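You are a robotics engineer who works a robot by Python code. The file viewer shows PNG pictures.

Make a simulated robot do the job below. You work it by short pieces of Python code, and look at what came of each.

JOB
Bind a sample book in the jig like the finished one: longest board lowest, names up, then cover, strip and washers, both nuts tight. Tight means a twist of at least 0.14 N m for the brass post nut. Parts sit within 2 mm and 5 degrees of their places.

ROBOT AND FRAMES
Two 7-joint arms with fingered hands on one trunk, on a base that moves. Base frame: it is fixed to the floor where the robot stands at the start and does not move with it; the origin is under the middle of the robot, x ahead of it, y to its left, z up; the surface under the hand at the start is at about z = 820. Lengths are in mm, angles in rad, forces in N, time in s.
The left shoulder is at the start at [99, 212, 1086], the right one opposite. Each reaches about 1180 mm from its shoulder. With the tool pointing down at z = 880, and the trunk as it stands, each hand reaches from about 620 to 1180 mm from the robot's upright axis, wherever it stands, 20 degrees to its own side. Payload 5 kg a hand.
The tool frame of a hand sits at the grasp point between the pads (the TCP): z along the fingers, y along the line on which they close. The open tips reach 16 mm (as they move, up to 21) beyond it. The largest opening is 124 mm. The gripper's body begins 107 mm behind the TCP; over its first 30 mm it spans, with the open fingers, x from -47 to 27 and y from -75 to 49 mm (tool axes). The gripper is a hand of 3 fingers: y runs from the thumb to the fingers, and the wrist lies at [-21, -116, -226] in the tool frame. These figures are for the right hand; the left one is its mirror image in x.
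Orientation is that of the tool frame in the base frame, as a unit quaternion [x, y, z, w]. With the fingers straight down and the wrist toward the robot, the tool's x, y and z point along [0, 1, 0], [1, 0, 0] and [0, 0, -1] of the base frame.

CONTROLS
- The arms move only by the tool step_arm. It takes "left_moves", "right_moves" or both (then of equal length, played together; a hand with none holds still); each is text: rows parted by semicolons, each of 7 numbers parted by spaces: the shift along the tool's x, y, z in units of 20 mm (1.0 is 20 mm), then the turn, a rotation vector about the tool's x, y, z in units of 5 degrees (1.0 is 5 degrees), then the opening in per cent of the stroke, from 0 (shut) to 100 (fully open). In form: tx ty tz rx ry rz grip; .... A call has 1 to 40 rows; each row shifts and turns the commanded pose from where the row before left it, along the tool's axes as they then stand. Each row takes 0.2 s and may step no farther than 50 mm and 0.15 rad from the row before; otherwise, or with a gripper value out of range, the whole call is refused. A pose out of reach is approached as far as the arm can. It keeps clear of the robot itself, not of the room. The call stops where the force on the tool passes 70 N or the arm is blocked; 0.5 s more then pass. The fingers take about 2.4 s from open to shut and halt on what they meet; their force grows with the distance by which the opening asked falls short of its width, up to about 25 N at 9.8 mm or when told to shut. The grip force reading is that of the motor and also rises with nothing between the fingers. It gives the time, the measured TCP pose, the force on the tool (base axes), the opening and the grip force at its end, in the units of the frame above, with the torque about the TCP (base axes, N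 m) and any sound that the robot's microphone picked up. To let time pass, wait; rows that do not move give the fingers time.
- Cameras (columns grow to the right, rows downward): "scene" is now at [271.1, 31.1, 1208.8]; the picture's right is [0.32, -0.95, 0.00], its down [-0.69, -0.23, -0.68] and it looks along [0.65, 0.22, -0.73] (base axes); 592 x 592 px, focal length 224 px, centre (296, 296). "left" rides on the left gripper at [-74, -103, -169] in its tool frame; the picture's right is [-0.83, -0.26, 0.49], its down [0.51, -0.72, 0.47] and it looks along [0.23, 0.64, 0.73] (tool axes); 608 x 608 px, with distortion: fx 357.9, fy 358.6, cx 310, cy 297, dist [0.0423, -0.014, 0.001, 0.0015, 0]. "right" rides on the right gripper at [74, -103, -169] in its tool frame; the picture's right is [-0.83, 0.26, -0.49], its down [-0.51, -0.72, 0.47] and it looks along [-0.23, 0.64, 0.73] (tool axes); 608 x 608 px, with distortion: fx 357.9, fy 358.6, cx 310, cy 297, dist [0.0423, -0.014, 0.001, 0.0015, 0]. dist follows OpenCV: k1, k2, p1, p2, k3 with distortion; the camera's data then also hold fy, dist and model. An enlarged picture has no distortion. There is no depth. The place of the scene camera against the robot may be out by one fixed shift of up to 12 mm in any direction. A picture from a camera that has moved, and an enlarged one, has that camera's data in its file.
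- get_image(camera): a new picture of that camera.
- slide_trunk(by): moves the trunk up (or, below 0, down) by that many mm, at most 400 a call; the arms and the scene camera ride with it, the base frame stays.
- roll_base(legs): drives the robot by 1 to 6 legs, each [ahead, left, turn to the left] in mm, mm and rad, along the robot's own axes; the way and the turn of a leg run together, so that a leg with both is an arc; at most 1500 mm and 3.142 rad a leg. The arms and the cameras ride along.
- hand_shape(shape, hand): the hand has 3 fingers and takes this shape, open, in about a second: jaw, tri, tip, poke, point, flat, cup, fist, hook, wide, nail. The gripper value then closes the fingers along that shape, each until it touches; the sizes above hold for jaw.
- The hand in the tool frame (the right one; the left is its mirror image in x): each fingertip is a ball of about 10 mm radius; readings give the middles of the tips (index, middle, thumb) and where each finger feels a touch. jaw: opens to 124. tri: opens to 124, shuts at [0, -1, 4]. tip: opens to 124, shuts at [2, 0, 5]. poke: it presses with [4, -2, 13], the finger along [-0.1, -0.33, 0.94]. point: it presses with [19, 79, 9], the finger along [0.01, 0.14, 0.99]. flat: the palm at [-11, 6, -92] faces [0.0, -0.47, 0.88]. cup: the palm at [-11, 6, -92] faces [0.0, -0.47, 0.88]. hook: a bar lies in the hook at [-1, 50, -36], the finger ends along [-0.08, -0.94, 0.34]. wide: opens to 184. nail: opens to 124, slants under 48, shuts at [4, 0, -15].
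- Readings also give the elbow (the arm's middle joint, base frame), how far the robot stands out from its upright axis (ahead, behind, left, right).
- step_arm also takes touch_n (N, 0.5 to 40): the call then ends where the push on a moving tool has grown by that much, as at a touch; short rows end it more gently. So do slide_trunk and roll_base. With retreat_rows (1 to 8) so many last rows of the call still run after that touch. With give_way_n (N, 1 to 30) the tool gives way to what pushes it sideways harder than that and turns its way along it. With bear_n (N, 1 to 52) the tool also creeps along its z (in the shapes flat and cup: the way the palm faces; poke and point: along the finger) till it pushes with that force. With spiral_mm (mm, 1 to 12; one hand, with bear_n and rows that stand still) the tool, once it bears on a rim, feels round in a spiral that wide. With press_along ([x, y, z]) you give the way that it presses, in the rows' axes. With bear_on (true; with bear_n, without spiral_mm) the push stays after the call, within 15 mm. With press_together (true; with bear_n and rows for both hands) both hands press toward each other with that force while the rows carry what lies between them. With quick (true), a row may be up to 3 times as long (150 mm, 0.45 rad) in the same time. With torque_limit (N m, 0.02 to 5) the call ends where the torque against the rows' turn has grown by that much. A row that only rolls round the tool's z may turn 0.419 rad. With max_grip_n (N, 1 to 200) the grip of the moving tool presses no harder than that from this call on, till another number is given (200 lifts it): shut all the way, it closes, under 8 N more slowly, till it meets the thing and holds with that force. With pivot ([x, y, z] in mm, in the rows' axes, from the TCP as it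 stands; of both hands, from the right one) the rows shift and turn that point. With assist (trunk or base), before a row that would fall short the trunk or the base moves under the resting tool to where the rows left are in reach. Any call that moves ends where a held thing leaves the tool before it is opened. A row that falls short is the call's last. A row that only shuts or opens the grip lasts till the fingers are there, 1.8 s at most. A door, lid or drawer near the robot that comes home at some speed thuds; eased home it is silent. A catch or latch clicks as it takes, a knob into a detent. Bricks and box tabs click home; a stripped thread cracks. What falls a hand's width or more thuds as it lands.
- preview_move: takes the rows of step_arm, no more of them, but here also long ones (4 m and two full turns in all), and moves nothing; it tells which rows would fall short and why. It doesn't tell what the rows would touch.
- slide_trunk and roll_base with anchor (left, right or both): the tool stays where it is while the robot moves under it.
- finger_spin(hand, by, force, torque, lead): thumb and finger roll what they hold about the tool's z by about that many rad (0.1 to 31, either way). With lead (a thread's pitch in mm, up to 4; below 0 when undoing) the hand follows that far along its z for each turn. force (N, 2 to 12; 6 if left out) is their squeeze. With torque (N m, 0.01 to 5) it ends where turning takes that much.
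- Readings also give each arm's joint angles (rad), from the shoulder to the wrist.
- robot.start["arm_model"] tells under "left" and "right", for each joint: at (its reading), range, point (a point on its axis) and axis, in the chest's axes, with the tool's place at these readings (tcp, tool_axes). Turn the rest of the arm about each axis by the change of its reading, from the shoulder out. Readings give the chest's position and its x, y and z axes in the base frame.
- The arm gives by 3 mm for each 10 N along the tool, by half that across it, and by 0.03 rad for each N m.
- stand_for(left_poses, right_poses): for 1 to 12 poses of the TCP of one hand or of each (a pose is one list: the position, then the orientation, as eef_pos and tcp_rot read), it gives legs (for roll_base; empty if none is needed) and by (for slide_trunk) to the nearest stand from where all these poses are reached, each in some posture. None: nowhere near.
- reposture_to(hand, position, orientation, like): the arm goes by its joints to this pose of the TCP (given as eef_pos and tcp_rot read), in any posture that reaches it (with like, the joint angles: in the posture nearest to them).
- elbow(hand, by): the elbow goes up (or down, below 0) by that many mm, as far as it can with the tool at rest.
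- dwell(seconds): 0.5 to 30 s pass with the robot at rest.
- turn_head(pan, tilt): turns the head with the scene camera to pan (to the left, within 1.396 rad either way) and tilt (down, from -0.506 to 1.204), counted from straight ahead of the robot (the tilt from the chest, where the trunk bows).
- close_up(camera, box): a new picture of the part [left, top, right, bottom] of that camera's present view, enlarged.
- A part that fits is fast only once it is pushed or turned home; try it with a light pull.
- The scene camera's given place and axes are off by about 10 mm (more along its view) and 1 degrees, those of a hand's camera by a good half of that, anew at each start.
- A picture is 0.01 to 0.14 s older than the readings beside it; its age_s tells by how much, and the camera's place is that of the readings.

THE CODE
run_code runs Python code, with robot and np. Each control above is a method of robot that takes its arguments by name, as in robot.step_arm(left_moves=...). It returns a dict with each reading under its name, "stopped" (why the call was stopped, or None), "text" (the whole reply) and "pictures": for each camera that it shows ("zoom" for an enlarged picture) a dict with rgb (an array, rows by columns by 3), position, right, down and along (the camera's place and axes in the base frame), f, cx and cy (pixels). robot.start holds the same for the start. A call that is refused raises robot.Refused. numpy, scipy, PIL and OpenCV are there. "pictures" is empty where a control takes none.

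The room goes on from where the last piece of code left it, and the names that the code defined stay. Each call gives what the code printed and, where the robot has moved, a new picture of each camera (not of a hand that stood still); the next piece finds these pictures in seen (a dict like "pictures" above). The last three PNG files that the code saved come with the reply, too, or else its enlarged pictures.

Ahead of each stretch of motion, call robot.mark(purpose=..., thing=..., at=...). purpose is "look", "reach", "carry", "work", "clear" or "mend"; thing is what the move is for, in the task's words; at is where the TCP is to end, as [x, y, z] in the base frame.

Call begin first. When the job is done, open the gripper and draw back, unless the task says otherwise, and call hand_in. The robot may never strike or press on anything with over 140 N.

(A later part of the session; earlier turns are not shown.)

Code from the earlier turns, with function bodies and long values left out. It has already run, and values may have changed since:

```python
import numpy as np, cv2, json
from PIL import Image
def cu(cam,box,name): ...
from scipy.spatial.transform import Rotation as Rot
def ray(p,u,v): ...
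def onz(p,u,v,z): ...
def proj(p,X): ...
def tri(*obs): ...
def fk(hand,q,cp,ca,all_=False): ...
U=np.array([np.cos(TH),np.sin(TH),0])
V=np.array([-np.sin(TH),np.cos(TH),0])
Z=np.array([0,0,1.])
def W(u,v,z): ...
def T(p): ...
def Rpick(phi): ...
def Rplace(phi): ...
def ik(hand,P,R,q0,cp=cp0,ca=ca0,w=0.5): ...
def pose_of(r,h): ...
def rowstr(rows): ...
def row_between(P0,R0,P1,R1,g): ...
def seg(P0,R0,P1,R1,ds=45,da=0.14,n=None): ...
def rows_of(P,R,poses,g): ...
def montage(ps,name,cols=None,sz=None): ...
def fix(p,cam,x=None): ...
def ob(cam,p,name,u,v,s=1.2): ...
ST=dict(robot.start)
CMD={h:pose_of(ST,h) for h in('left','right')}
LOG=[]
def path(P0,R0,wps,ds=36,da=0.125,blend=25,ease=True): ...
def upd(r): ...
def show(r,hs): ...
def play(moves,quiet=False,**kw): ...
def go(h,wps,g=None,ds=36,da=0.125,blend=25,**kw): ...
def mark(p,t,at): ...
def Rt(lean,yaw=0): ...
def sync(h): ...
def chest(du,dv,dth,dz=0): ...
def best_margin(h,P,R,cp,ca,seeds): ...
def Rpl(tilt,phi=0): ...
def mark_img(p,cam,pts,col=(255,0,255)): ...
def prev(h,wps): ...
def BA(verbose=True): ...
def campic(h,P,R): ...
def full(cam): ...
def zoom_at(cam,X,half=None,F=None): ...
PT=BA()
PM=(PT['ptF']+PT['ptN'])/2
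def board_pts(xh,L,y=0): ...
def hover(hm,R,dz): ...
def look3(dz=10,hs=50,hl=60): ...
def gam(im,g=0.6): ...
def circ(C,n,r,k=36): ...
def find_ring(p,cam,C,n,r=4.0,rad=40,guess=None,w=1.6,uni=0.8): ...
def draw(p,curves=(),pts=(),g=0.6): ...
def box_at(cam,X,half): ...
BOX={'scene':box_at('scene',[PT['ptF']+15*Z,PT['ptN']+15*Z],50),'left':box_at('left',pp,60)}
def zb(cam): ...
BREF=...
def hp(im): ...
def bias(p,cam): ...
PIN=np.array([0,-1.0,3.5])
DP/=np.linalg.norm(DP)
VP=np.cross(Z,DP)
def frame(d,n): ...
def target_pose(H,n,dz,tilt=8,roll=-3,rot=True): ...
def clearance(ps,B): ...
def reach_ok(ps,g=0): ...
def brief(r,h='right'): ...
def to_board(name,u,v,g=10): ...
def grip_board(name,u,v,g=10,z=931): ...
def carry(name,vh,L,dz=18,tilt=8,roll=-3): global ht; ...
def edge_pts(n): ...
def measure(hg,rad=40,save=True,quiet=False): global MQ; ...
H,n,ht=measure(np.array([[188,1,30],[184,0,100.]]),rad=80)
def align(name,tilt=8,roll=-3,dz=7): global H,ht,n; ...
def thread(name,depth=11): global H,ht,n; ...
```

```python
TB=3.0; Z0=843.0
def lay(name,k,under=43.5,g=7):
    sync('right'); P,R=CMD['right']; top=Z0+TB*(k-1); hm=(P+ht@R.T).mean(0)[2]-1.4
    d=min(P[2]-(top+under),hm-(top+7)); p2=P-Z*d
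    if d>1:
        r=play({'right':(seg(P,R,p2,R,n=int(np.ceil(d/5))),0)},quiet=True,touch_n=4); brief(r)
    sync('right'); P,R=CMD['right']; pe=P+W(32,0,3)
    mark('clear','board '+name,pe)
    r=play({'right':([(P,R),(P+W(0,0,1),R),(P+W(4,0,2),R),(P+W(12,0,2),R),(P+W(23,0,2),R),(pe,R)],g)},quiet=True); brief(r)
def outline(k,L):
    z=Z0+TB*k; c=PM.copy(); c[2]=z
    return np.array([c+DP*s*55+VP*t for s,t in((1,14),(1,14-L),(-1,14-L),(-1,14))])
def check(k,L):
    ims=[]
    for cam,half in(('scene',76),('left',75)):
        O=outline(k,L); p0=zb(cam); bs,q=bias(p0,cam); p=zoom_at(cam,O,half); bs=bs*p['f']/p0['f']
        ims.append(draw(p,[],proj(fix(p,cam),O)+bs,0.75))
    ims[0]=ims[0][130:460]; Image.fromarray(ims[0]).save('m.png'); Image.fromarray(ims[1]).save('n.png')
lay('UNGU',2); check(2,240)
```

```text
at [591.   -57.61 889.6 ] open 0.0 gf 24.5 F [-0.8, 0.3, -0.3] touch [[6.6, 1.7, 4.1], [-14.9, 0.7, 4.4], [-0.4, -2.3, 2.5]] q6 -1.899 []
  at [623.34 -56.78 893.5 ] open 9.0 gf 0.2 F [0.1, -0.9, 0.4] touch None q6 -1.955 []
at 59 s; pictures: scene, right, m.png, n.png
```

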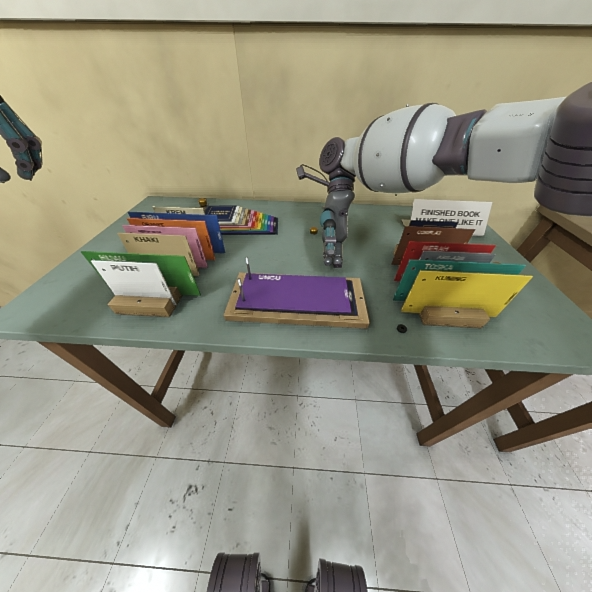

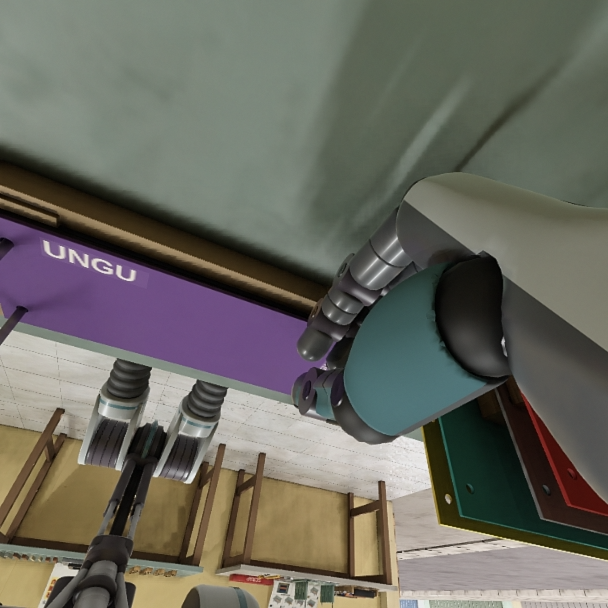

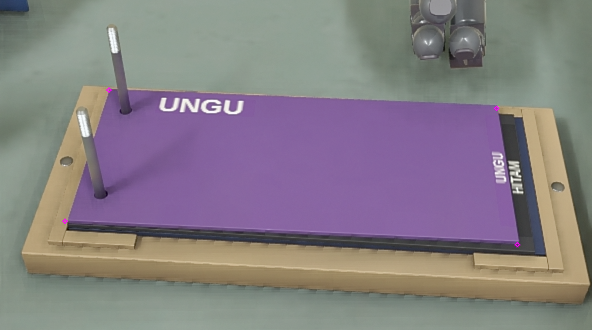

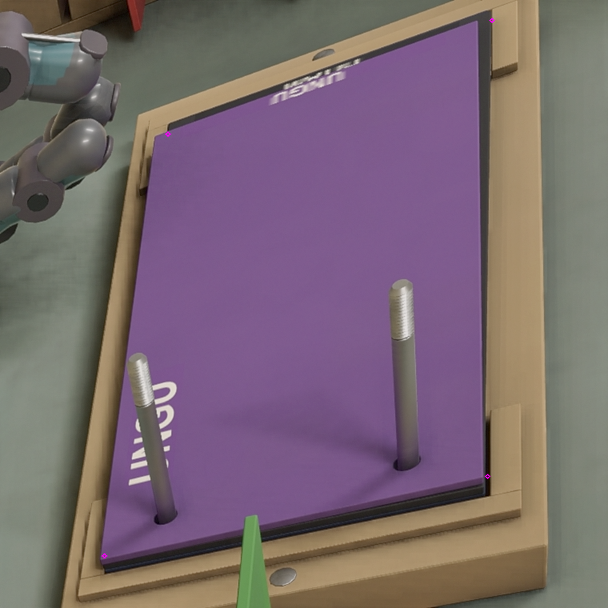

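```python
def edge_u(n,v):
    a_,b_=T(PT[n+'_l']),T(PT[n+'_r']); return a_[0]+(b_[0]-a_[0])*(v-a_[1])/(b_[1]-a_[1])
def dims(n):
    a_,b_=T(PT[n+'_l']),T(PT[n+'_r']); return a_[1]-14.2,a_[1]-b_[1]
def do_board(key,name,k,v,du=-3.5,z=931.3,tilt=8):
    global H,n,ht
    u=edge_u(key,v)+du; vh,L=dims(key); print(name,'u %.1f v %.1f L %.1f'%(u,v,L))
    to_board(name,u,v); grip_board(name,u,v,z=z); carry(name,vh,L,tilt=tilt)
    H,n,ht=measure(ht,rad=80); align(name,tilt=tilt); thread(name); lay(name,k); check(k,L)
print(T(PT['KREM_r']),T(PT['ABU_r']))
do_board('BIRU','BIRU',3,T(PT['KREM_r'])[1]+1)
```

```text
[745.75 276.28 936.74] [ 594.85 -388.69  936.78]
BIRU u 706.9 v 277.3 L 227.8
  at [705.13 277.07 956.4 ] open 12.9 gf 0.0 F [0.3, -0.7, -1.1] touch None q6 -1.274 []
  at [708.56 277.94 930.6 ] open 12.9 gf 0.1 F [0.3, 0.2, 0.0] touch None q6 -1.295 []
  at [708.68 278.02 930.2 ] open 0.0 gf 24.8 F [0.4, -0.4, 1.2] touch [[8.3, 0.7, 5.2], [-15.0, 0.3, 5.4], [0.2, -2.0, 3.4]] q6 -1.295 []
  at [590.92 -37.14 958.  ] open 0.0 gf 24.9 F [-0.5, -0.3, -0.8] touch [[3.4, 0.3, 4.4], [-14.5, 1.1, 4.0], [-1.9, -1.8, 3.2]] q6 -2.016 []
holes F [-5.7 -2.7 17.6] N [-6.3 -5.1 15.1] d 70.6 res [0.1, 0.3] tilt 10.0 roll -2.4 [26, 25, 25, 25] [0.98, 0.97] tool [165.4   5.3  21.4 162.2   3.5  91.9]
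holes F [-0.  -0.1  8.2] N [-0.7 -0.2  4.1] d 70.6 res [0.0, 0.1] tilt 7.7 roll -3.3 [25, 25, 26, 25] [0.97, 0.95] tool [165.8   5.3  21.7 162.5   3.5  92.1]
  at [592.53 -36.11 925.5 ] open 0.0 gf 24.5 F [0.1, 0.6, -0.2] touch [[4.0, 1.6, 3.7], [-14.8, 0.9, 3.3], [-1.9, -1.6, 3.7]] q6 -1.939 []
  expected hole height [ -7.7 -11.8] ring scores at tip height [1, 3, 1, 1]
  at [591.57 -35.45 891.9 ] open 0.0 gf 25.0 F [0.8, -0.6, -0.6] touch [[3.8, 0.6, 4.2], [-14.8, 0.4, 4.1], [-2.3, -2.1, 2.9]] q6 -1.906 []
  at [624.85 -37.34 895.  ] open 7.8 gf 0.0 F [0.0, 0.0, -0.5] touch None q6 -1.972 []
at 78 s; pictures: scene, right, m.png, n.png
```

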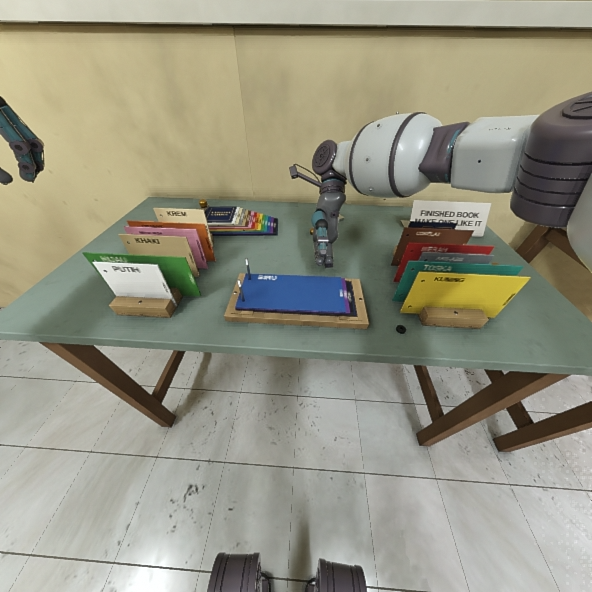

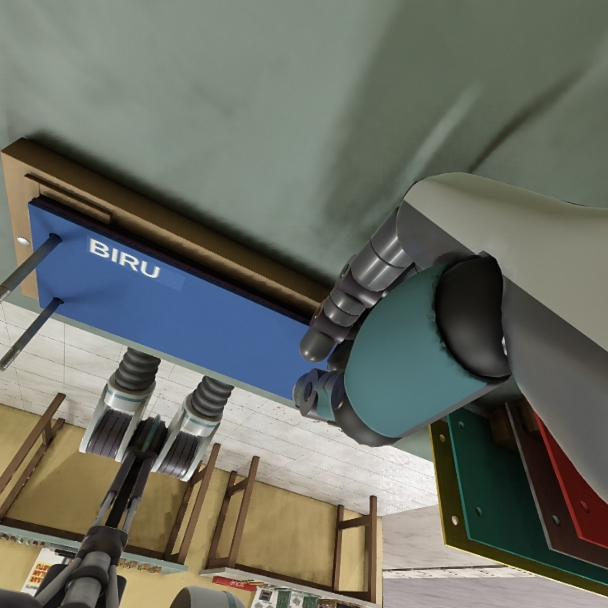

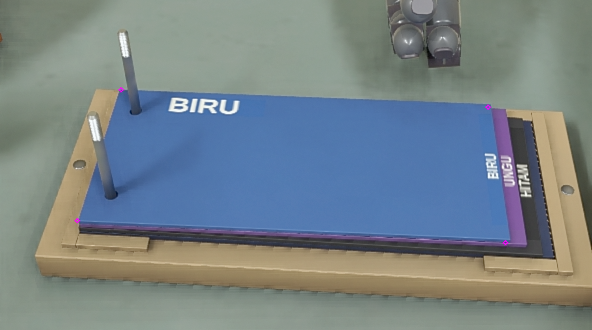

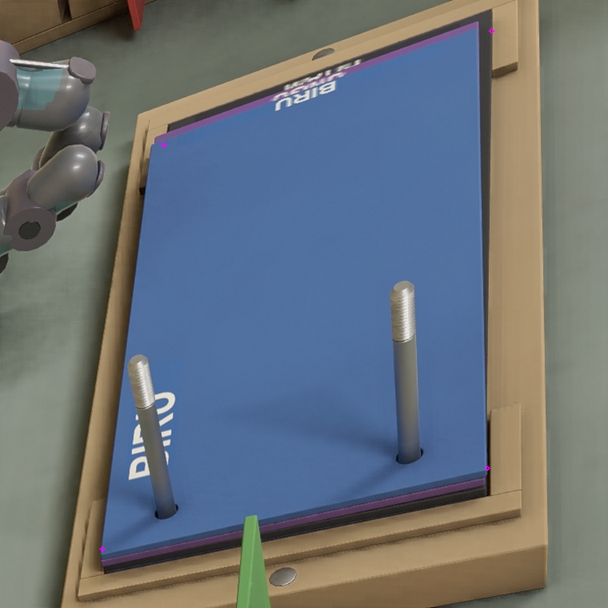

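```python
do_board('TOSKA','TOSKA',4,T(PT['ABU_r'])[1]+1)
```

```text
TOSKA u 557.4 v -387.7 L 221.8
  at [ 557.99 -386.93  958.1 ] open 13.9 gf 0.2 F [0.4, -0.1, -0.4] touch None q6 -1.283 []
  at [ 555.89 -388.66  931.  ] open 13.9 gf 0.1 F [-0.1, -0.1, -0.5] touch None q6 -1.241 []
  at [ 556.13 -388.93  931.  ] open 0.0 gf 25.1 F [0.3, 0.0, 0.1] touch [[12.3, -0.2, 4.9], [-15.7, 0.4, 5.0], [1.6, -2.4, 3.2]] q6 -1.241 []
  at [593.69 -40.44 952.  ] open 0.0 gf 25.6 F [0.5, 0.1, 0.2] touch [[4.0, 1.0, 4.0], [-16.5, -0.2, 2.7], [-1.8, -2.5, 3.2]] q6 -2.016 []
holes F [-8.2 -5.3 10. ] N [-8.9 -9.2 10.7] d 70.6 res [0.1, 0.3] tilt 10.7 roll -0.0 [26, 25, 24, 23] [0.94, 0.95] tool [166.2   6.2  26.8 161.1   1.2  97. ]
holes F [ 4.   0.9 11.6] N [3.1 2.3 7.3] d 70.9 res [0.0, 0.1] tilt 7.1 roll -3.3 [25, 25, 26, 17] [0.93, 0.98] tool [167.2   4.6  21.6 163.7  -0.4  92.2]
holes F [0.9 0.6 8.1] N [0.2 0.7 4. ] d 70.6 res [0.1, 0.2] tilt 8.5 roll -3.3 [25, 25, 25, 25] [0.96, 0.96] tool [166.5   5.4  21.8 162.9   0.8  92.1]
  at [590.82 -37.53 927.8 ] open 0.0 gf 25.1 F [-0.2, -0.5, -0.6] touch [[3.5, -0.4, 4.5], [-17.6, 0.6, 4.1], [-1.5, -1.6, 3.0]] q6 -1.913 []
  expected hole height [ -7.2 -11.2] ring scores at tip height [24, 13, 25, 0]
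Traceback (most recent call last):
  File "code48", line 1, in <module>
    do_board('TOSKA','TOSKA',4,T(PT['ABU_r'])[1]+1)
    ~~~~~~~~^^^^^^^^^^^^^^^^^^^^^^^^^^^^^^^^^^^^^^^
  File "code47", line 10, in do_board
    H,n,ht=measure(ht,rad=80); align(name,tilt=tilt); thread(name); lay(name,k); check(k,L)
                                                      ~~~~~~^^^^^^
  File "code45", line 28, in thread
    assert max(sc)<13 and not r['stopped']
           ^^^^^^^^^^^^^^^^^^^^^^^^^^^^^^^
AssertionError
at 94 s; pictures: scene, right, m.png
```

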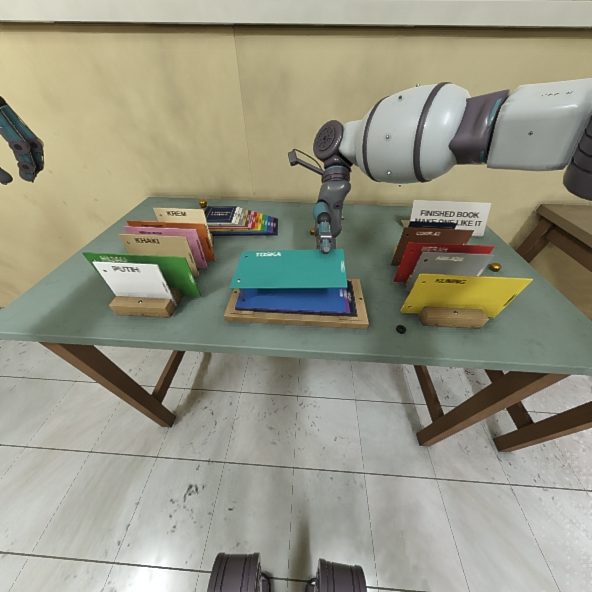

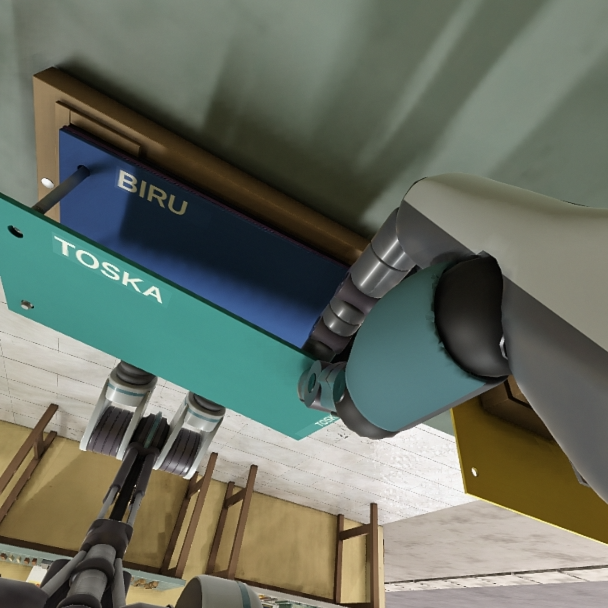

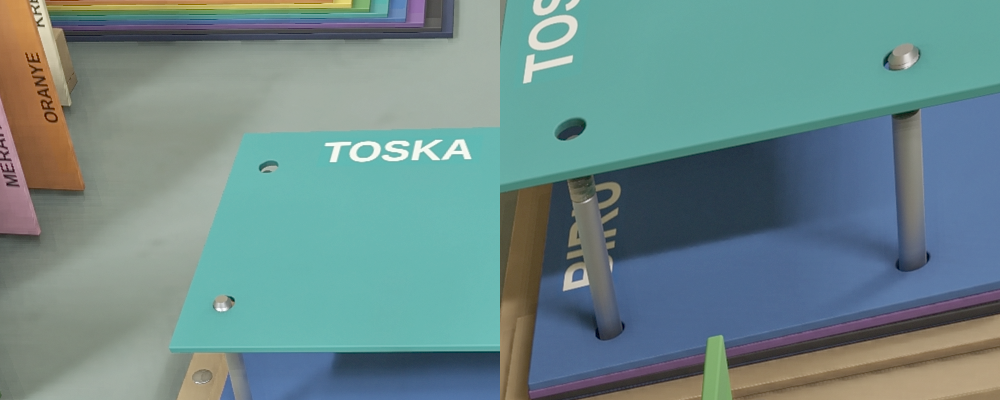

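```python
P2,R2=pose_of(ST,'right'); ht_free=ht.copy()
print('free position would be',T(P2+ht_free@R2.T-np.array([PT['ptF'],PT['ptN']])))
g=np.array([(PT['ptF']+Z*3.2-P2)@R2,(PT['ptN']-Z*1-P2)@R2])
H,n,ht=measure(g,rad=16)
print(LOG[-1]['right_eef_pos'],LOG[-2]['right_eef_pos'],T(LOG[-1]['right_eef_pos']),T(LOG[-2]['right_eef_pos']),T(LOG[-3]['right_eef_pos']))
```

```text
free position would be [[  1.43  -0.31  -7.19]
 [  0.72  -0.11 -11.23]]
holes F [ 1.  -0.4  1.8] N [ 0.4  0.3 -3. ] d 70.6 res [0.0, 0.0] tilt 4.8 roll -3.9 [25, 18, 25, 17] [0.96, 0.94] tool [165.5  -4.9  21.  162.5  -8.8  91.4]
[581.4, 111.6, 927.8] [580.7, 112.6, 944.7] [590.82 -37.53 927.8 ] [590.4  -36.38 944.7 ] [590.63 -37.48 944.2 ]
at 94 s; pictures: m.png
```

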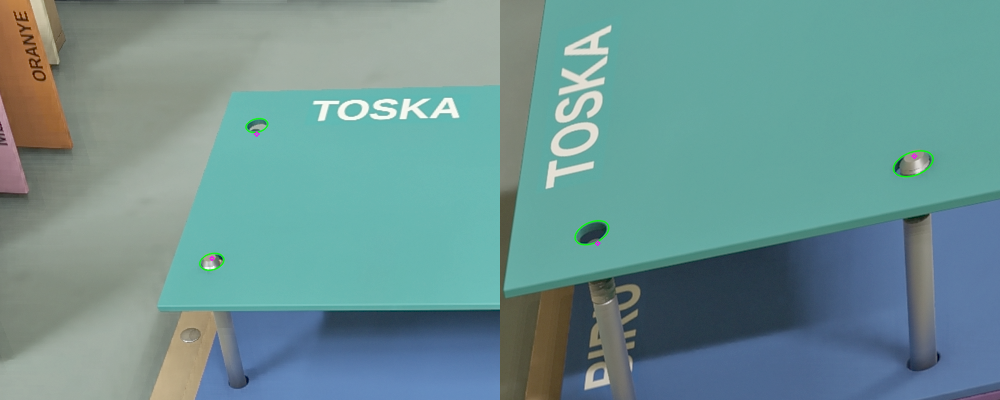

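```python
sync('right'); P,R=CMD['right']; p1=P+W(-1.3,0.2,0)
mark('mend','board TOSKA',p1)
r=play({'right':([(p1,R)]*2,0)},quiet=True); brief(r)
montage([gam(zb(c)['rgb'])[100:500,60:560] for c in BOX],'m.png')
```

```text
at [588.84 -37.22 926.7 ] open 0.0 gf 24.9 F [1.2, -2.0, -0.6] touch [[5.1, -0.1, 4.5], [-16.3, 0.9, 3.9], [-1.6, -2.2, 2.9]] q6 -1.911 []
at 94 s; pictures: scene, m.png
```

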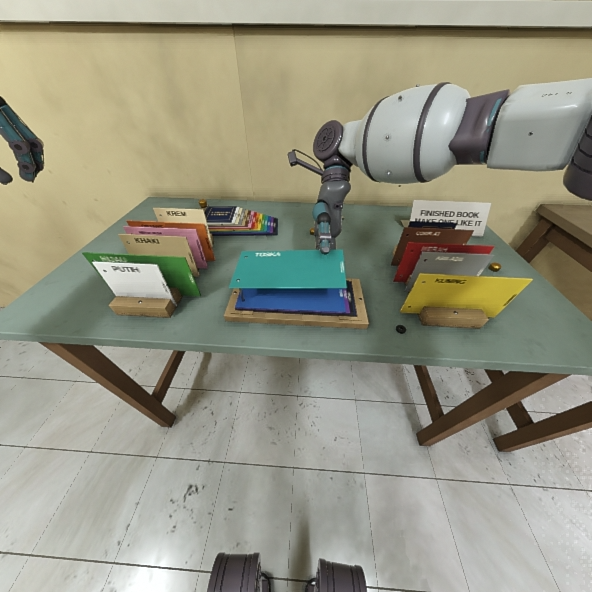

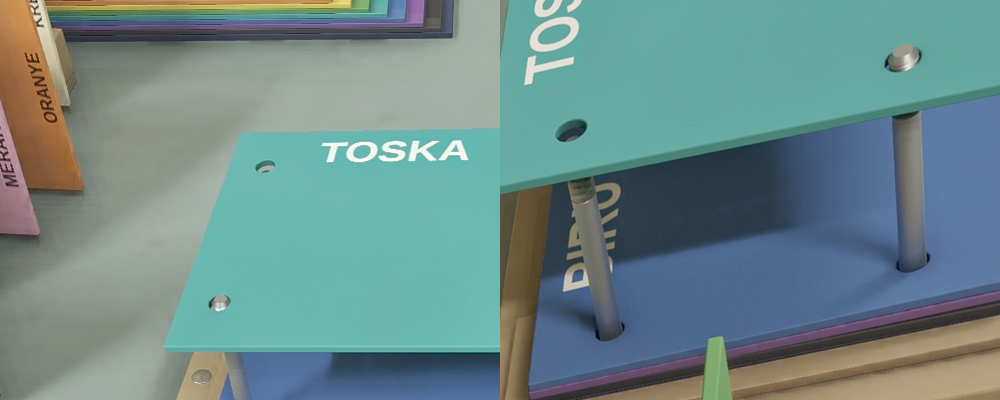

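```python
sync('right'); P,R=CMD['right']; p1=P+W(0.3,0,11)
r=play({'right':(seg(P,R,p1,R,n=2)+[(p1,R)],0)},quiet=True); brief(r)
H,n,ht=measure(ht_free,rad=22)
```

```text
at [589.46 -38.41 937.9 ] open 0.0 gf 25.6 F [-0.5, 0.5, -1.0] touch [[11.7, -0.1, 5.0], [-16.9, 2.3, 4.3], [0.0, -2.1, 2.8]] q6 -1.923 []
holes F [-4.8  0.9  6.2] N [-0.4  1.8 -3.3] d 66.0 res [0.6, 1.8] tilt 6.2 roll -8.2 [0, -6, -1, 4] [0.96, 0.97] tool [168.   -0.   26.3 165.9   1.3  92.3]
at 95 s; pictures: scene, right, m.png
```

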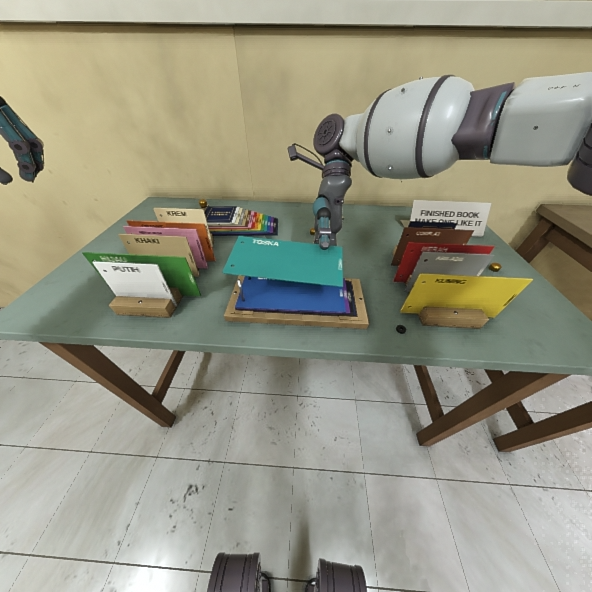

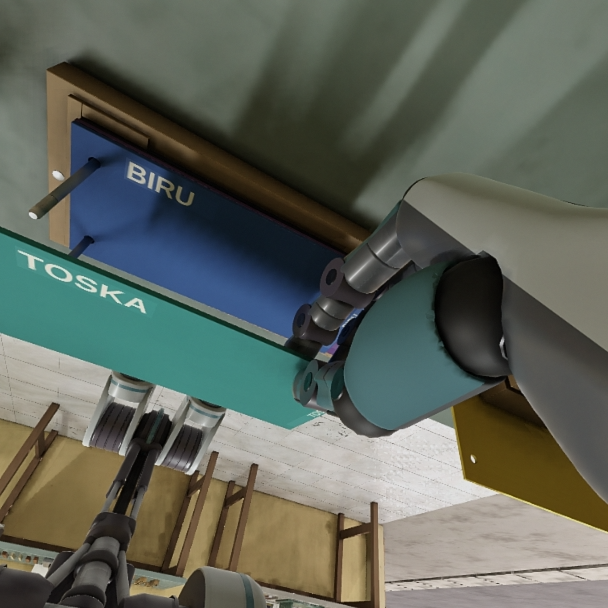

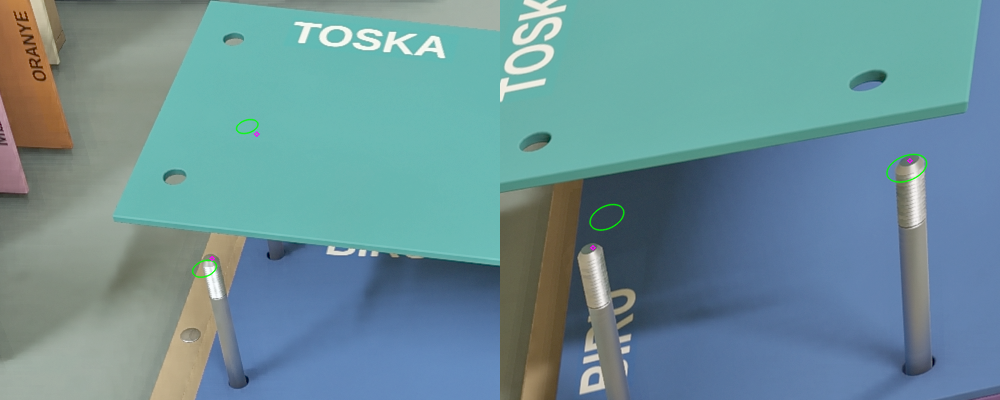

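```python
print(ST['right_fingertips'])
H,n,ht=measure(ht_free+np.array([4,-28,0]),rad=70)
```

```text
[[11.9, 6.0, 5.3], [-15.5, 8.6, 5.7], [0.0, -9.8, 3.5]]
holes F [ 6.9  4.6 34.3] N [ 6.6  8.8 27.1] d 70.6 res [0.2, 0.3] tilt -2.6 roll -6.0 [25, 25, 25, 24] [0.96, 0.97] tool [169.4 -26.7  11.2 170.1 -28.6  81.8]
at 95 s; pictures: m.png
```

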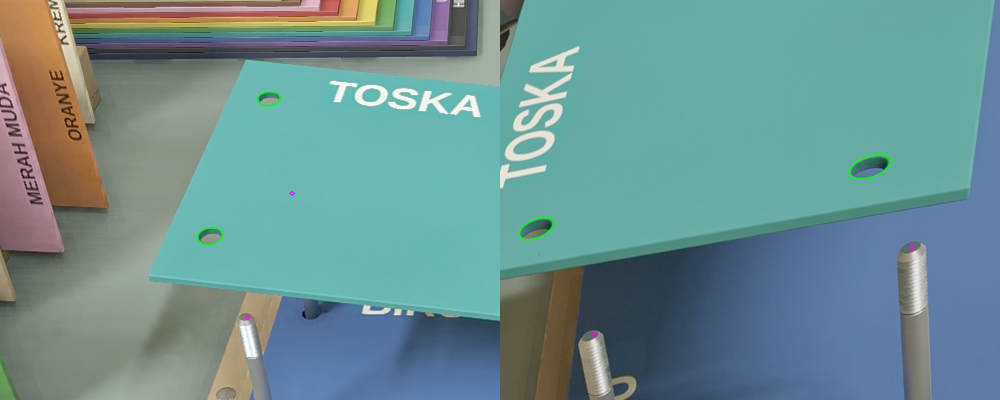

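```python
def thread(name,tries=6):
    """short descent until both tips are in; True when threaded"""
    global H,n,ht
    for it in range(tries):
        sync('right'); P,R=CMD['right']; F,N=MQ['F'],MQ['N']; e=(F+N)/2; low=min(F[2],N[2]); hi=max(F[2],N[2])
        c=W(-e[0]*0.9,-e[1]*0.9,0); htf=ht.copy()
        if np.linalg.norm(e[:2])>1.6 and low>1.5:
            ps=[(P+c-Z*np.clip(low-3,0,3),R)]*2; down=False
        else:
            p1=P+c-Z*np.clip(low-3,0,2); p2=P+c-Z*(hi+2.0); ps=[(p1,R),(p1,R)]+seg(p1,R,p2,R,n=3); down=True
        r=play({'right':(ps,0)},quiet=True); assert not r['stopped']
        P2,R2=pose_of(ST,'right'); exp=P2+htf@R2.T
        g=exp.copy()
        if down: g[:,2]=np.maximum(g[:,2],PM[2]+0.5)
        H,n,ht=measure((g-P2)@R2,rad=18); F,N=MQ['F'],MQ['N']
        if not down: assert MQ['ok'],MQ; continue
        print('   expected z',(exp[:,2]-1.4-PM[2]).round(1))
        if max(F[2],N[2])<0.3 and min(MQ['sc'])>-3 and max(np.abs(F[:2]).max(),np.abs(N[:2]).max())<2: ht=htf; return True
        assert min(MQ['sc'][0 if F[2]>N[2] else 1::2])>9,MQ
        # resting on a tip: unload and correct
        mark('mend','board '+name,P2); sync('right'); P,R=CMD['right']
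        k=0 if F[2]>N[2] else 1; lift=3.0-(exp[k,2]-1.4-PM[2]); e=(F+N)/2
        r=play({'right':([(P+Z*lift,R),(P+Z*lift-W(e[0],e[1],0)*0.5,R)],0)},quiet=True)
        H,n,ht=measure(htf,rad=25); mark('carry','board '+name,P2)
        assert max(MQ['sc'])>9,MQ
    raise RuntimeError('not threaded')
align('TOSKA',tilt=6,roll=-2.5,dz=6); thread('TOSKA')
```

```text
holes F [-0.6 -1.3  3. ] N [-1.4 -1.4  2.4] d 70.6 res [0.1, 0.2] tilt 7.6 roll -0.5 [26, 25, 25, 24] [0.95, 0.95] tool [168.9 -21.8  11.1 169.3 -26.   81.5]
holes F [-2.8 -3.1  2.7] N [-3.5 -4.6  3. ] d 70.5 res [0.1, 0.2] tilt 7.8 roll 0.0 [25, 25, 25, 24] [0.96, 0.95] tool [166.  -21.1  15.1 165.  -25.9  85.5]
holes F [-5.2 -1.   2.3] N [-5.5 -4.5  2.9] d 70.2 res [0.3, 0.4] tilt 8.7 roll 0.0 [25, 24, 16, 7] [0.94, 0.91] tool [164.8 -18.9  19.9 161.7 -23.5  89.9]
Traceback (most recent call last):
  File "code53", line 28, in <module>
    align('TOSKA',tilt=6,roll=-2.5,dz=6); thread('TOSKA')
                                          ~~~~~~^^^^^^^^^
  File "code53", line 17, in thread
    if not down: assert MQ['ok'],MQ; continue
                        ~~^^^^^^
AssertionError: {'ok': False, 'F': array([-5.19, -0.97,  2.29]), 'N': array([-5.53, -4.48,  2.92]), 'sc': [25, 24, 16, 7]}
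at 98 s; pictures: scene, right, m.png
```

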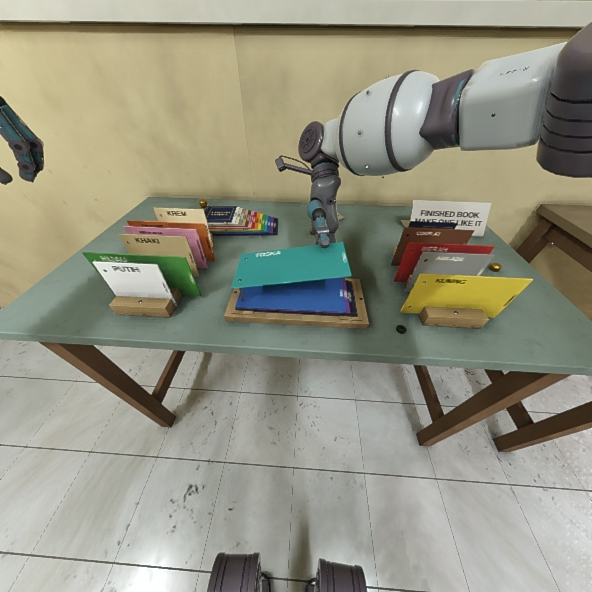

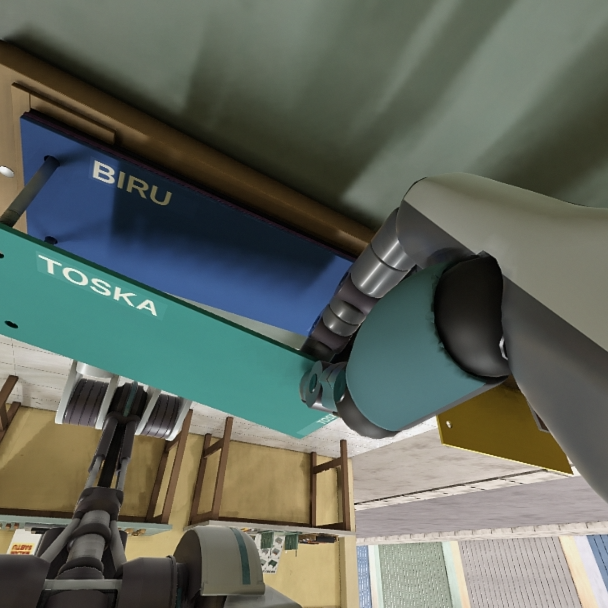

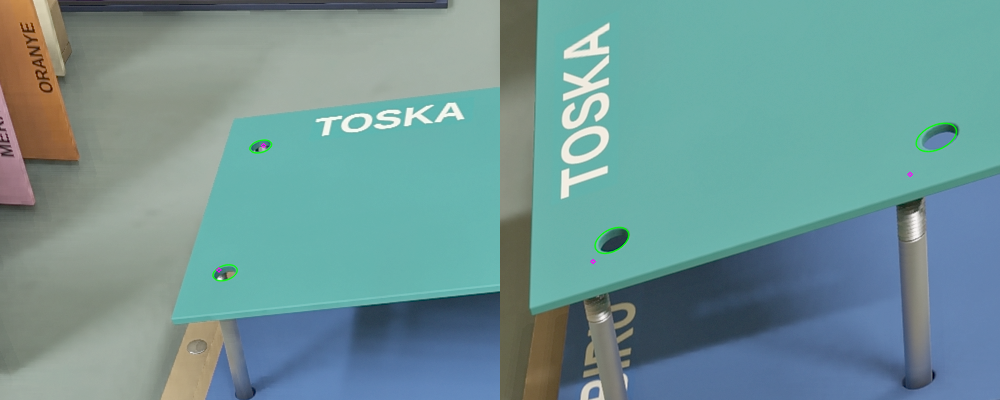

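```python
print(ST['right_fingertips'],ST.get('right_touch'))
sync('right'); P,R=CMD['right']
R1=Rot.from_rotvec(U*np.radians(8)).as_matrix()@R; p1=P+Z*10
mark('mend','board TOSKA',p1)
r=play({'right':(seg(P,R,p1,R1,n=4)+[(p1,R1)]*3,0)},quiet=True); brief(r); print(ST['right_fingertips'])
H,n,ht=measure(np.array([[165,-3,22],[161.5,-7,92.]]),rad=80)
```

```text
[[3.3, 5.8, 4.2], [-17.2, 8.6, 4.9], [-3.8, -9.8, 2.9]] [[3.0, -0.4, 3.7], [-17.0, 2.2, 3.9], [-2.8, -1.0, 3.2]]
  at [593.93 -36.68 947.4 ] open 0.0 gf 24.8 F [-0.3, -0.7, -0.8] touch [[3.7, -0.1, 3.4], [-16.5, 0.8, 3.7], [-3.3, -2.8, 3.0]] q6 -1.972 []
[[3.3, 5.8, 4.2], [-17.6, 7.9, 3.9], [-2.6, -9.4, 3.2]]
holes F [-6.4  1.1 24.2] N [-6.6 -2.9 21.7] d 70.2 res [0.2, 0.1] tilt 3.9 roll -2.3 [24, 24, 25, 25] [0.94, 0.97] tool [166.9  -8.6  20.9 163.4 -10.5  91.1]
at 100 s; pictures: scene, right, m.png
```

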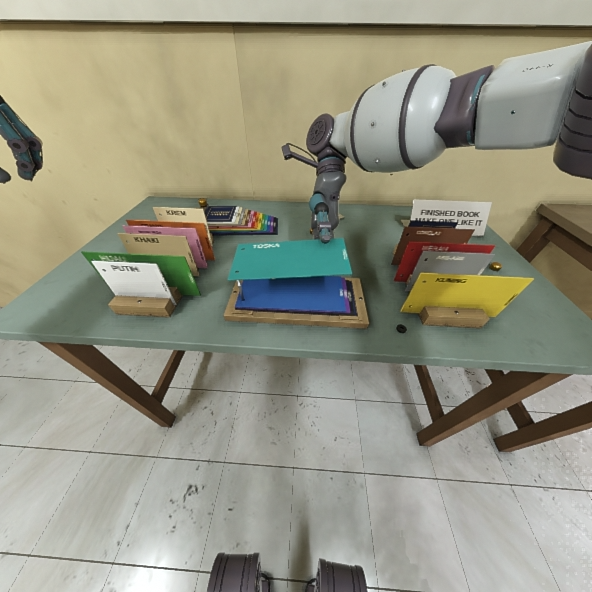

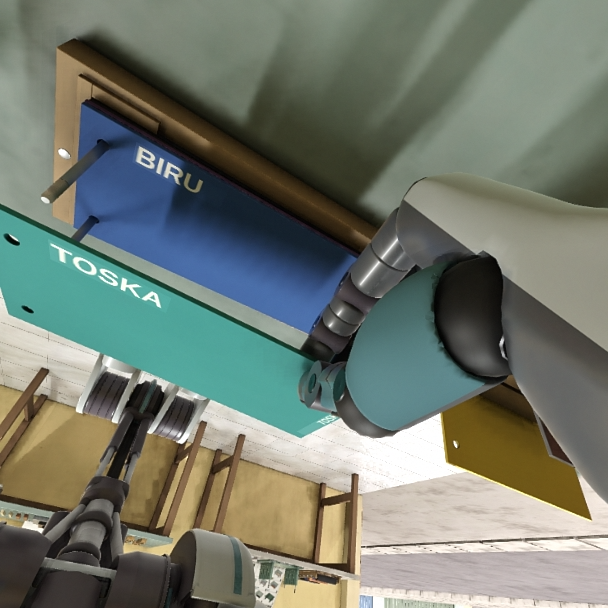

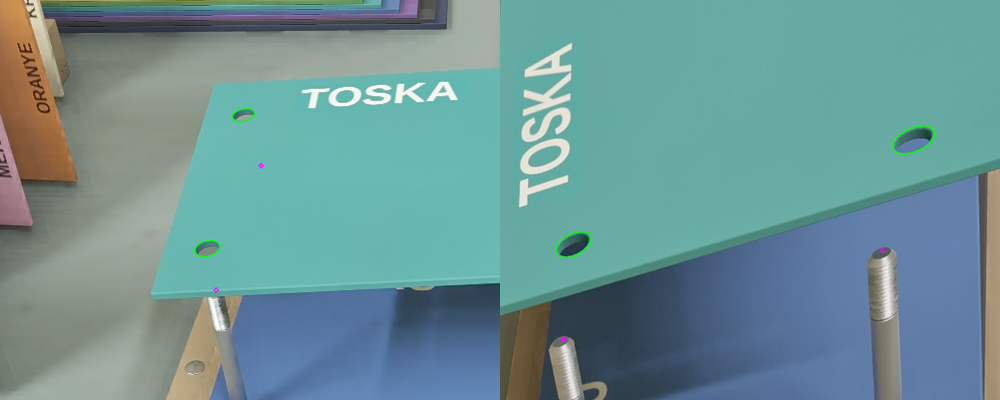

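```python
align('TOSKA',tilt=6,roll=-2.3,dz=9)
```

```text
holes F [ 4.1 -1.5  7. ] N [-3.1 -1.9  7.8] d 77.0 res [4.4, 1.9] tilt 7.6 roll 0.5 [18, 25, 0, 0] [0.92, 0.96] tool [164.9  -4.   18.  160.5  -9.7  94.7]
Traceback (most recent call last):
  File "code55", line 1, in <module>
    align('TOSKA',tilt=6,roll=-2.3,dz=9)
    ~~~~~^^^^^^^^^^^^^^^^^^^^^^^^^^^^^^^
  File "code45", line 13, in align
    H,n,ht=measure(ht,rad=22); assert MQ['ok'],MQ
                                      ~~^^^^^^
AssertionError: {'ok': False, 'F': array([ 4.11, -1.53,  7.04]), 'N': array([-3.12, -1.93,  7.85]), 'sc': [18, 25, 0, 0]}
at 101 s; pictures: scene, right, m.png
```

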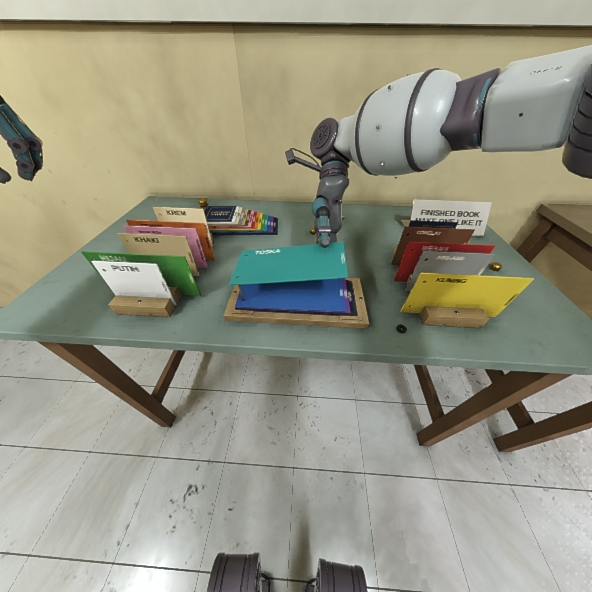

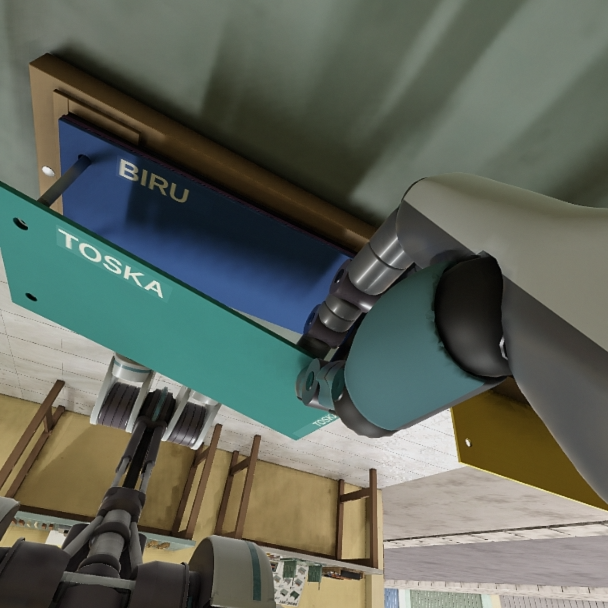

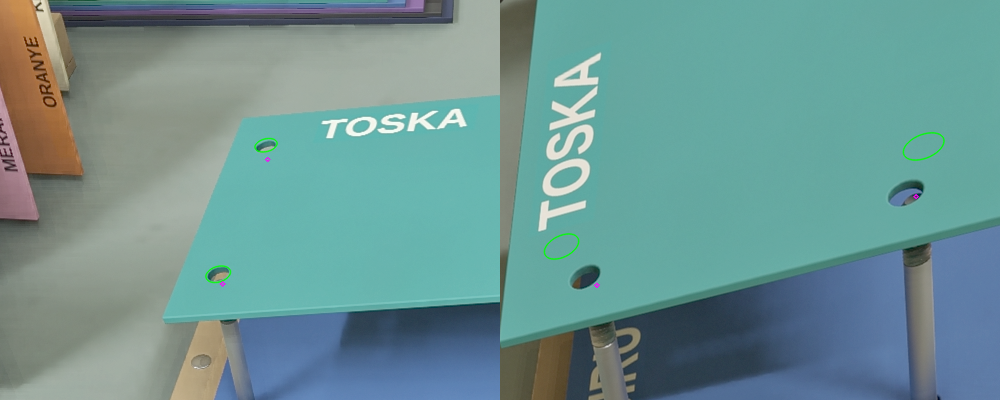

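```python
for l in LOG[-13:]: print(l['time'],l['right_fingertips'],l['right_grasp_force'],l['right_opening'])
H,n,ht=measure(np.array([[167,0,19],[163.5,-3,89.]]),rad=50)
```

```text
83.8 [[8.7, 14.4, 4.9], [-15.7, 16.1, 5.0], [0.4, -17.6, 2.8]] 0.1 13.9
85.3 [[12.5, 6.7, 5.2], [-15.2, 7.9, 3.9], [1.2, -10.0, 3.4]] 25.1 0.0
90.0 [[3.9, 6.8, 5.0], [-16.3, 6.6, 3.6], [-1.4, -10.4, 2.1]] 25.6 0.0
91.2 [[4.7, 6.4, 3.9], [-16.3, 6.6, 3.6], [-1.4, -10.4, 2.1]] 25.1 0.0
91.9 [[4.7, 6.4, 3.9], [-16.3, 6.6, 3.6], [-2.5, -9.9, 2.9]] 25.2 0.0
93.8 [[4.7, 6.4, 3.9], [-16.0, 8.3, 3.4], [-2.5, -9.9, 2.9]] 25.1 0.0
94.4 [[5.3, 6.7, 5.0], [-15.6, 8.1, 5.7], [-2.5, -9.9, 2.9]] 24.9 0.0
95.5 [[11.9, 6.0, 5.3], [-15.5, 8.6, 5.7], [0.0, -9.8, 3.5]] 25.6 0.0
96.8 [[10.7, 7.0, 4.7], [-15.6, 10.5, 5.0], [0.0, -9.8, 3.5]] 25.1 0.0
97.5 [[3.3, 5.8, 4.2], [-17.2, 8.6, 4.9], [-3.3, -9.8, 1.9]] 25.1 0.0
98.1 [[3.3, 5.8, 4.2], [-17.2, 8.6, 4.9], [-3.8, -9.8, 2.9]] 24.6 0.0
99.6 [[3.3, 5.8, 4.2], [-17.6, 7.9, 3.9], [-2.6, -9.4, 3.2]] 24.8 0.0
100.9 [[7.9, 7.1, 4.9], [-16.2, 8.1, 4.8], [-0.4, -9.5, 3.0]] 25.1 0.0
holes F [2.2 0.4 2.4] N [1.8 1.2 1.2] d 70.2 res [0.1, 0.1] tilt 9.0 roll -0.9 [25, 25, 25, 25] [0.92, 0.96] tool [167.4   0.2  20.4 164.8  -3.2  90.4]
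at 101 s; pictures: m.png
```

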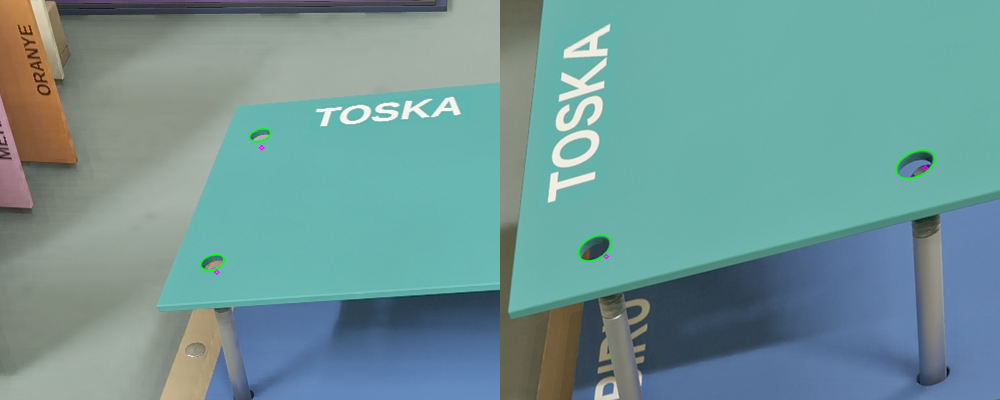

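```python
sync('right'); P,R=CMD['right']; p1=P+W(-1.5,-0.5,10)
r=play({'right':(seg(P,R,p1,R,n=2)+[(p1,R)]*4,0)},quiet=True,max_grip_n=15); brief(r); print(r['time'],ST['right_fingertips'])
H,n,ht=measure(ht,rad=80)
```

```text
at [590.96 -38.18 949.6 ] open 0.0 gf 15.2 F [-0.2, 0.6, -0.4] touch [[9.9, 1.3, 5.1], [-14.3, -0.7, 3.1], [1.7, -2.3, 4.5]] q6 -1.948 []
102.2 [[10.5, 8.0, 4.4], [-16.2, 8.1, 4.8], [0.3, -9.6, 3.3]]
holes F [2.3 0.7 6.9] N [1.9 2.3 4.7] d 70.2 res [0.2, 0.1] tilt 10.6 roll -1.5 [25, 25, 25, 24] [0.96, 0.98] tool [169.7   4.7  19.4 168.1   2.   89.5]
at 102 s; pictures: scene, right, m.png
```

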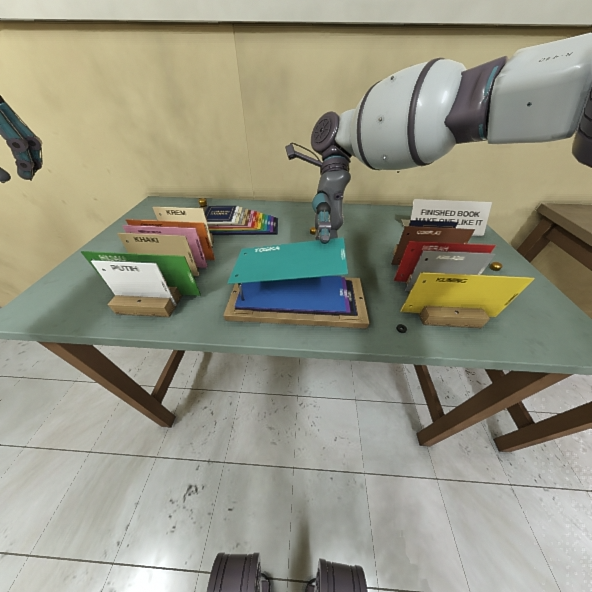

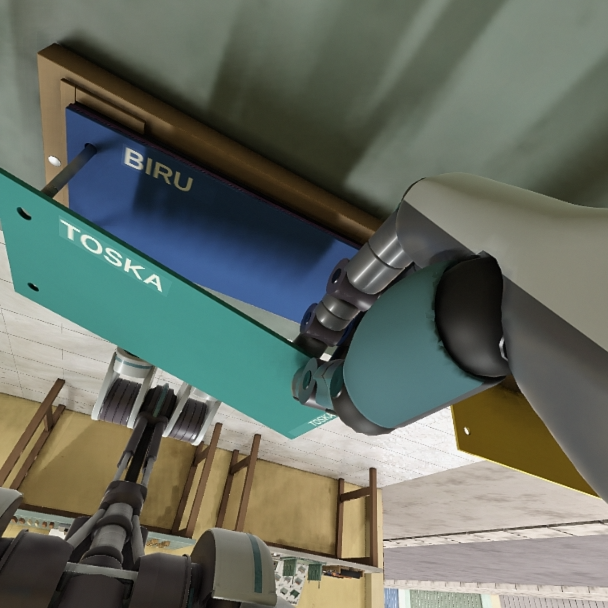

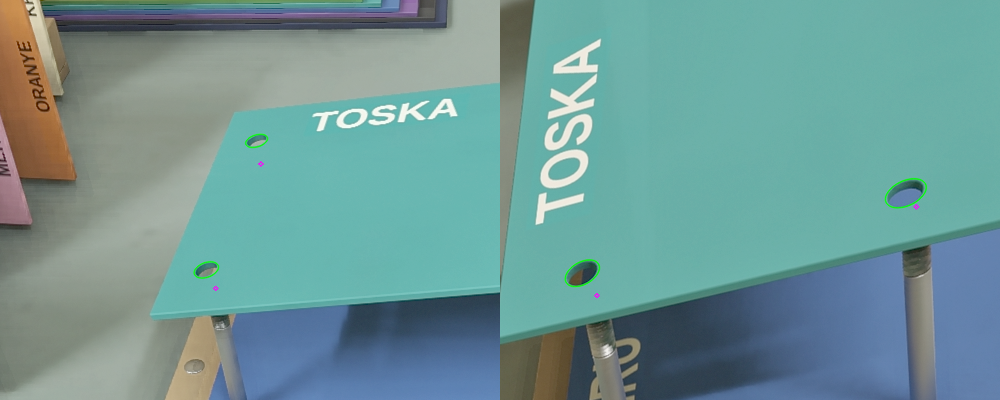

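```python
sync('right'); Pt,Rq=target_pose(H,n,6.5,8,-2)
mark('carry','board TOSKA',Pt)
r=play({'right':(seg(*CMD['right'],Pt,Rq,n=2)+[(Pt,Rq)],0)},quiet=True); brief(r); print(r['time'],ST['right_fingertips'])
H,n,ht=measure(ht,rad=50)
```

```text
at [592.48 -39.92 943.7 ] open 0.0 gf 14.6 F [0.7, -0.6, -1.0] touch [[9.6, 0.7, 4.5], [-15.2, -0.5, 4.1], [1.5, -1.8, 3.5]] q6 -1.937 []
103.3 [[10.5, 8.0, 4.4], [-16.2, 8.1, 4.8], [0.3, -9.6, 3.3]]
holes F [0.9 0.2 6.8] N [0.5 0.2 4. ] d 70.2 res [0.2, 0.1] tilt 8.5 roll -2.3 [25, 25, 25, 25] [0.96, 0.97] tool [170.1   6.4  19.3 168.2   4.   89.4]
at 103 s; pictures: scene, right, m.png
```

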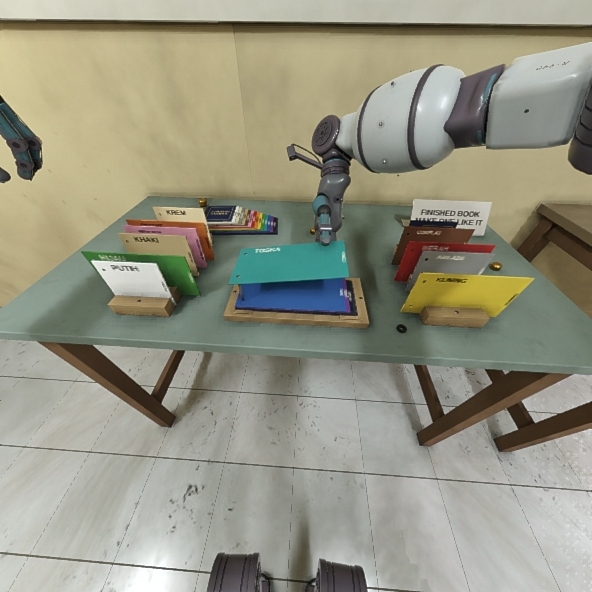

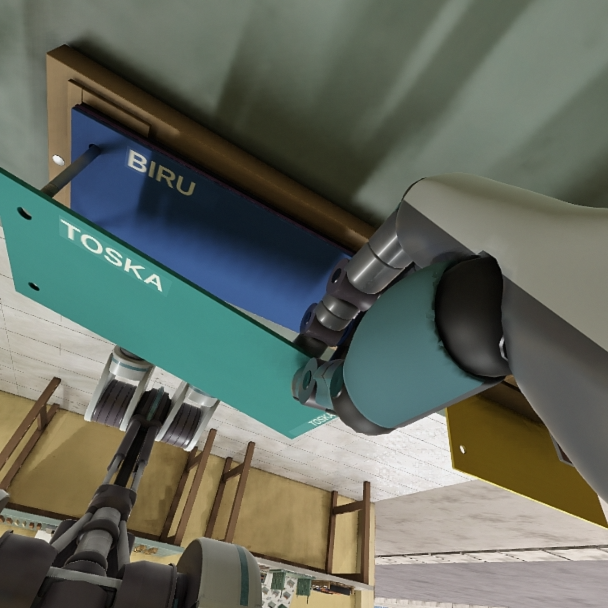

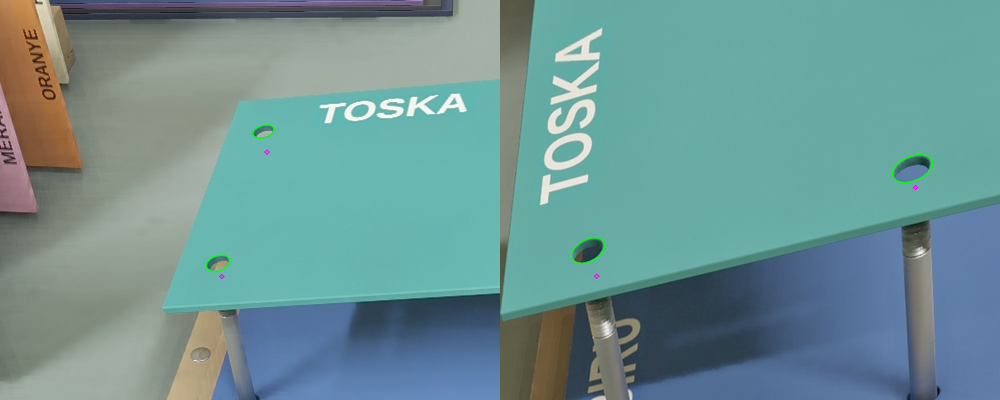

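```python
thread('TOSKA')
```

```text
holes F [ 1.2  0.3 -1. ] N [ 0.8  0.5 -3.9] d 70.3 res [0.2, 0.0] tilt 7.7 roll -2.4 [24, 15, 25, 13] [0.96, 0.93] tool [170.4   3.7  18.3 168.9   1.4  88.5]
   expected z [-3.7 -6.5]
at 105 s; pictures: scene, right, m.png
```

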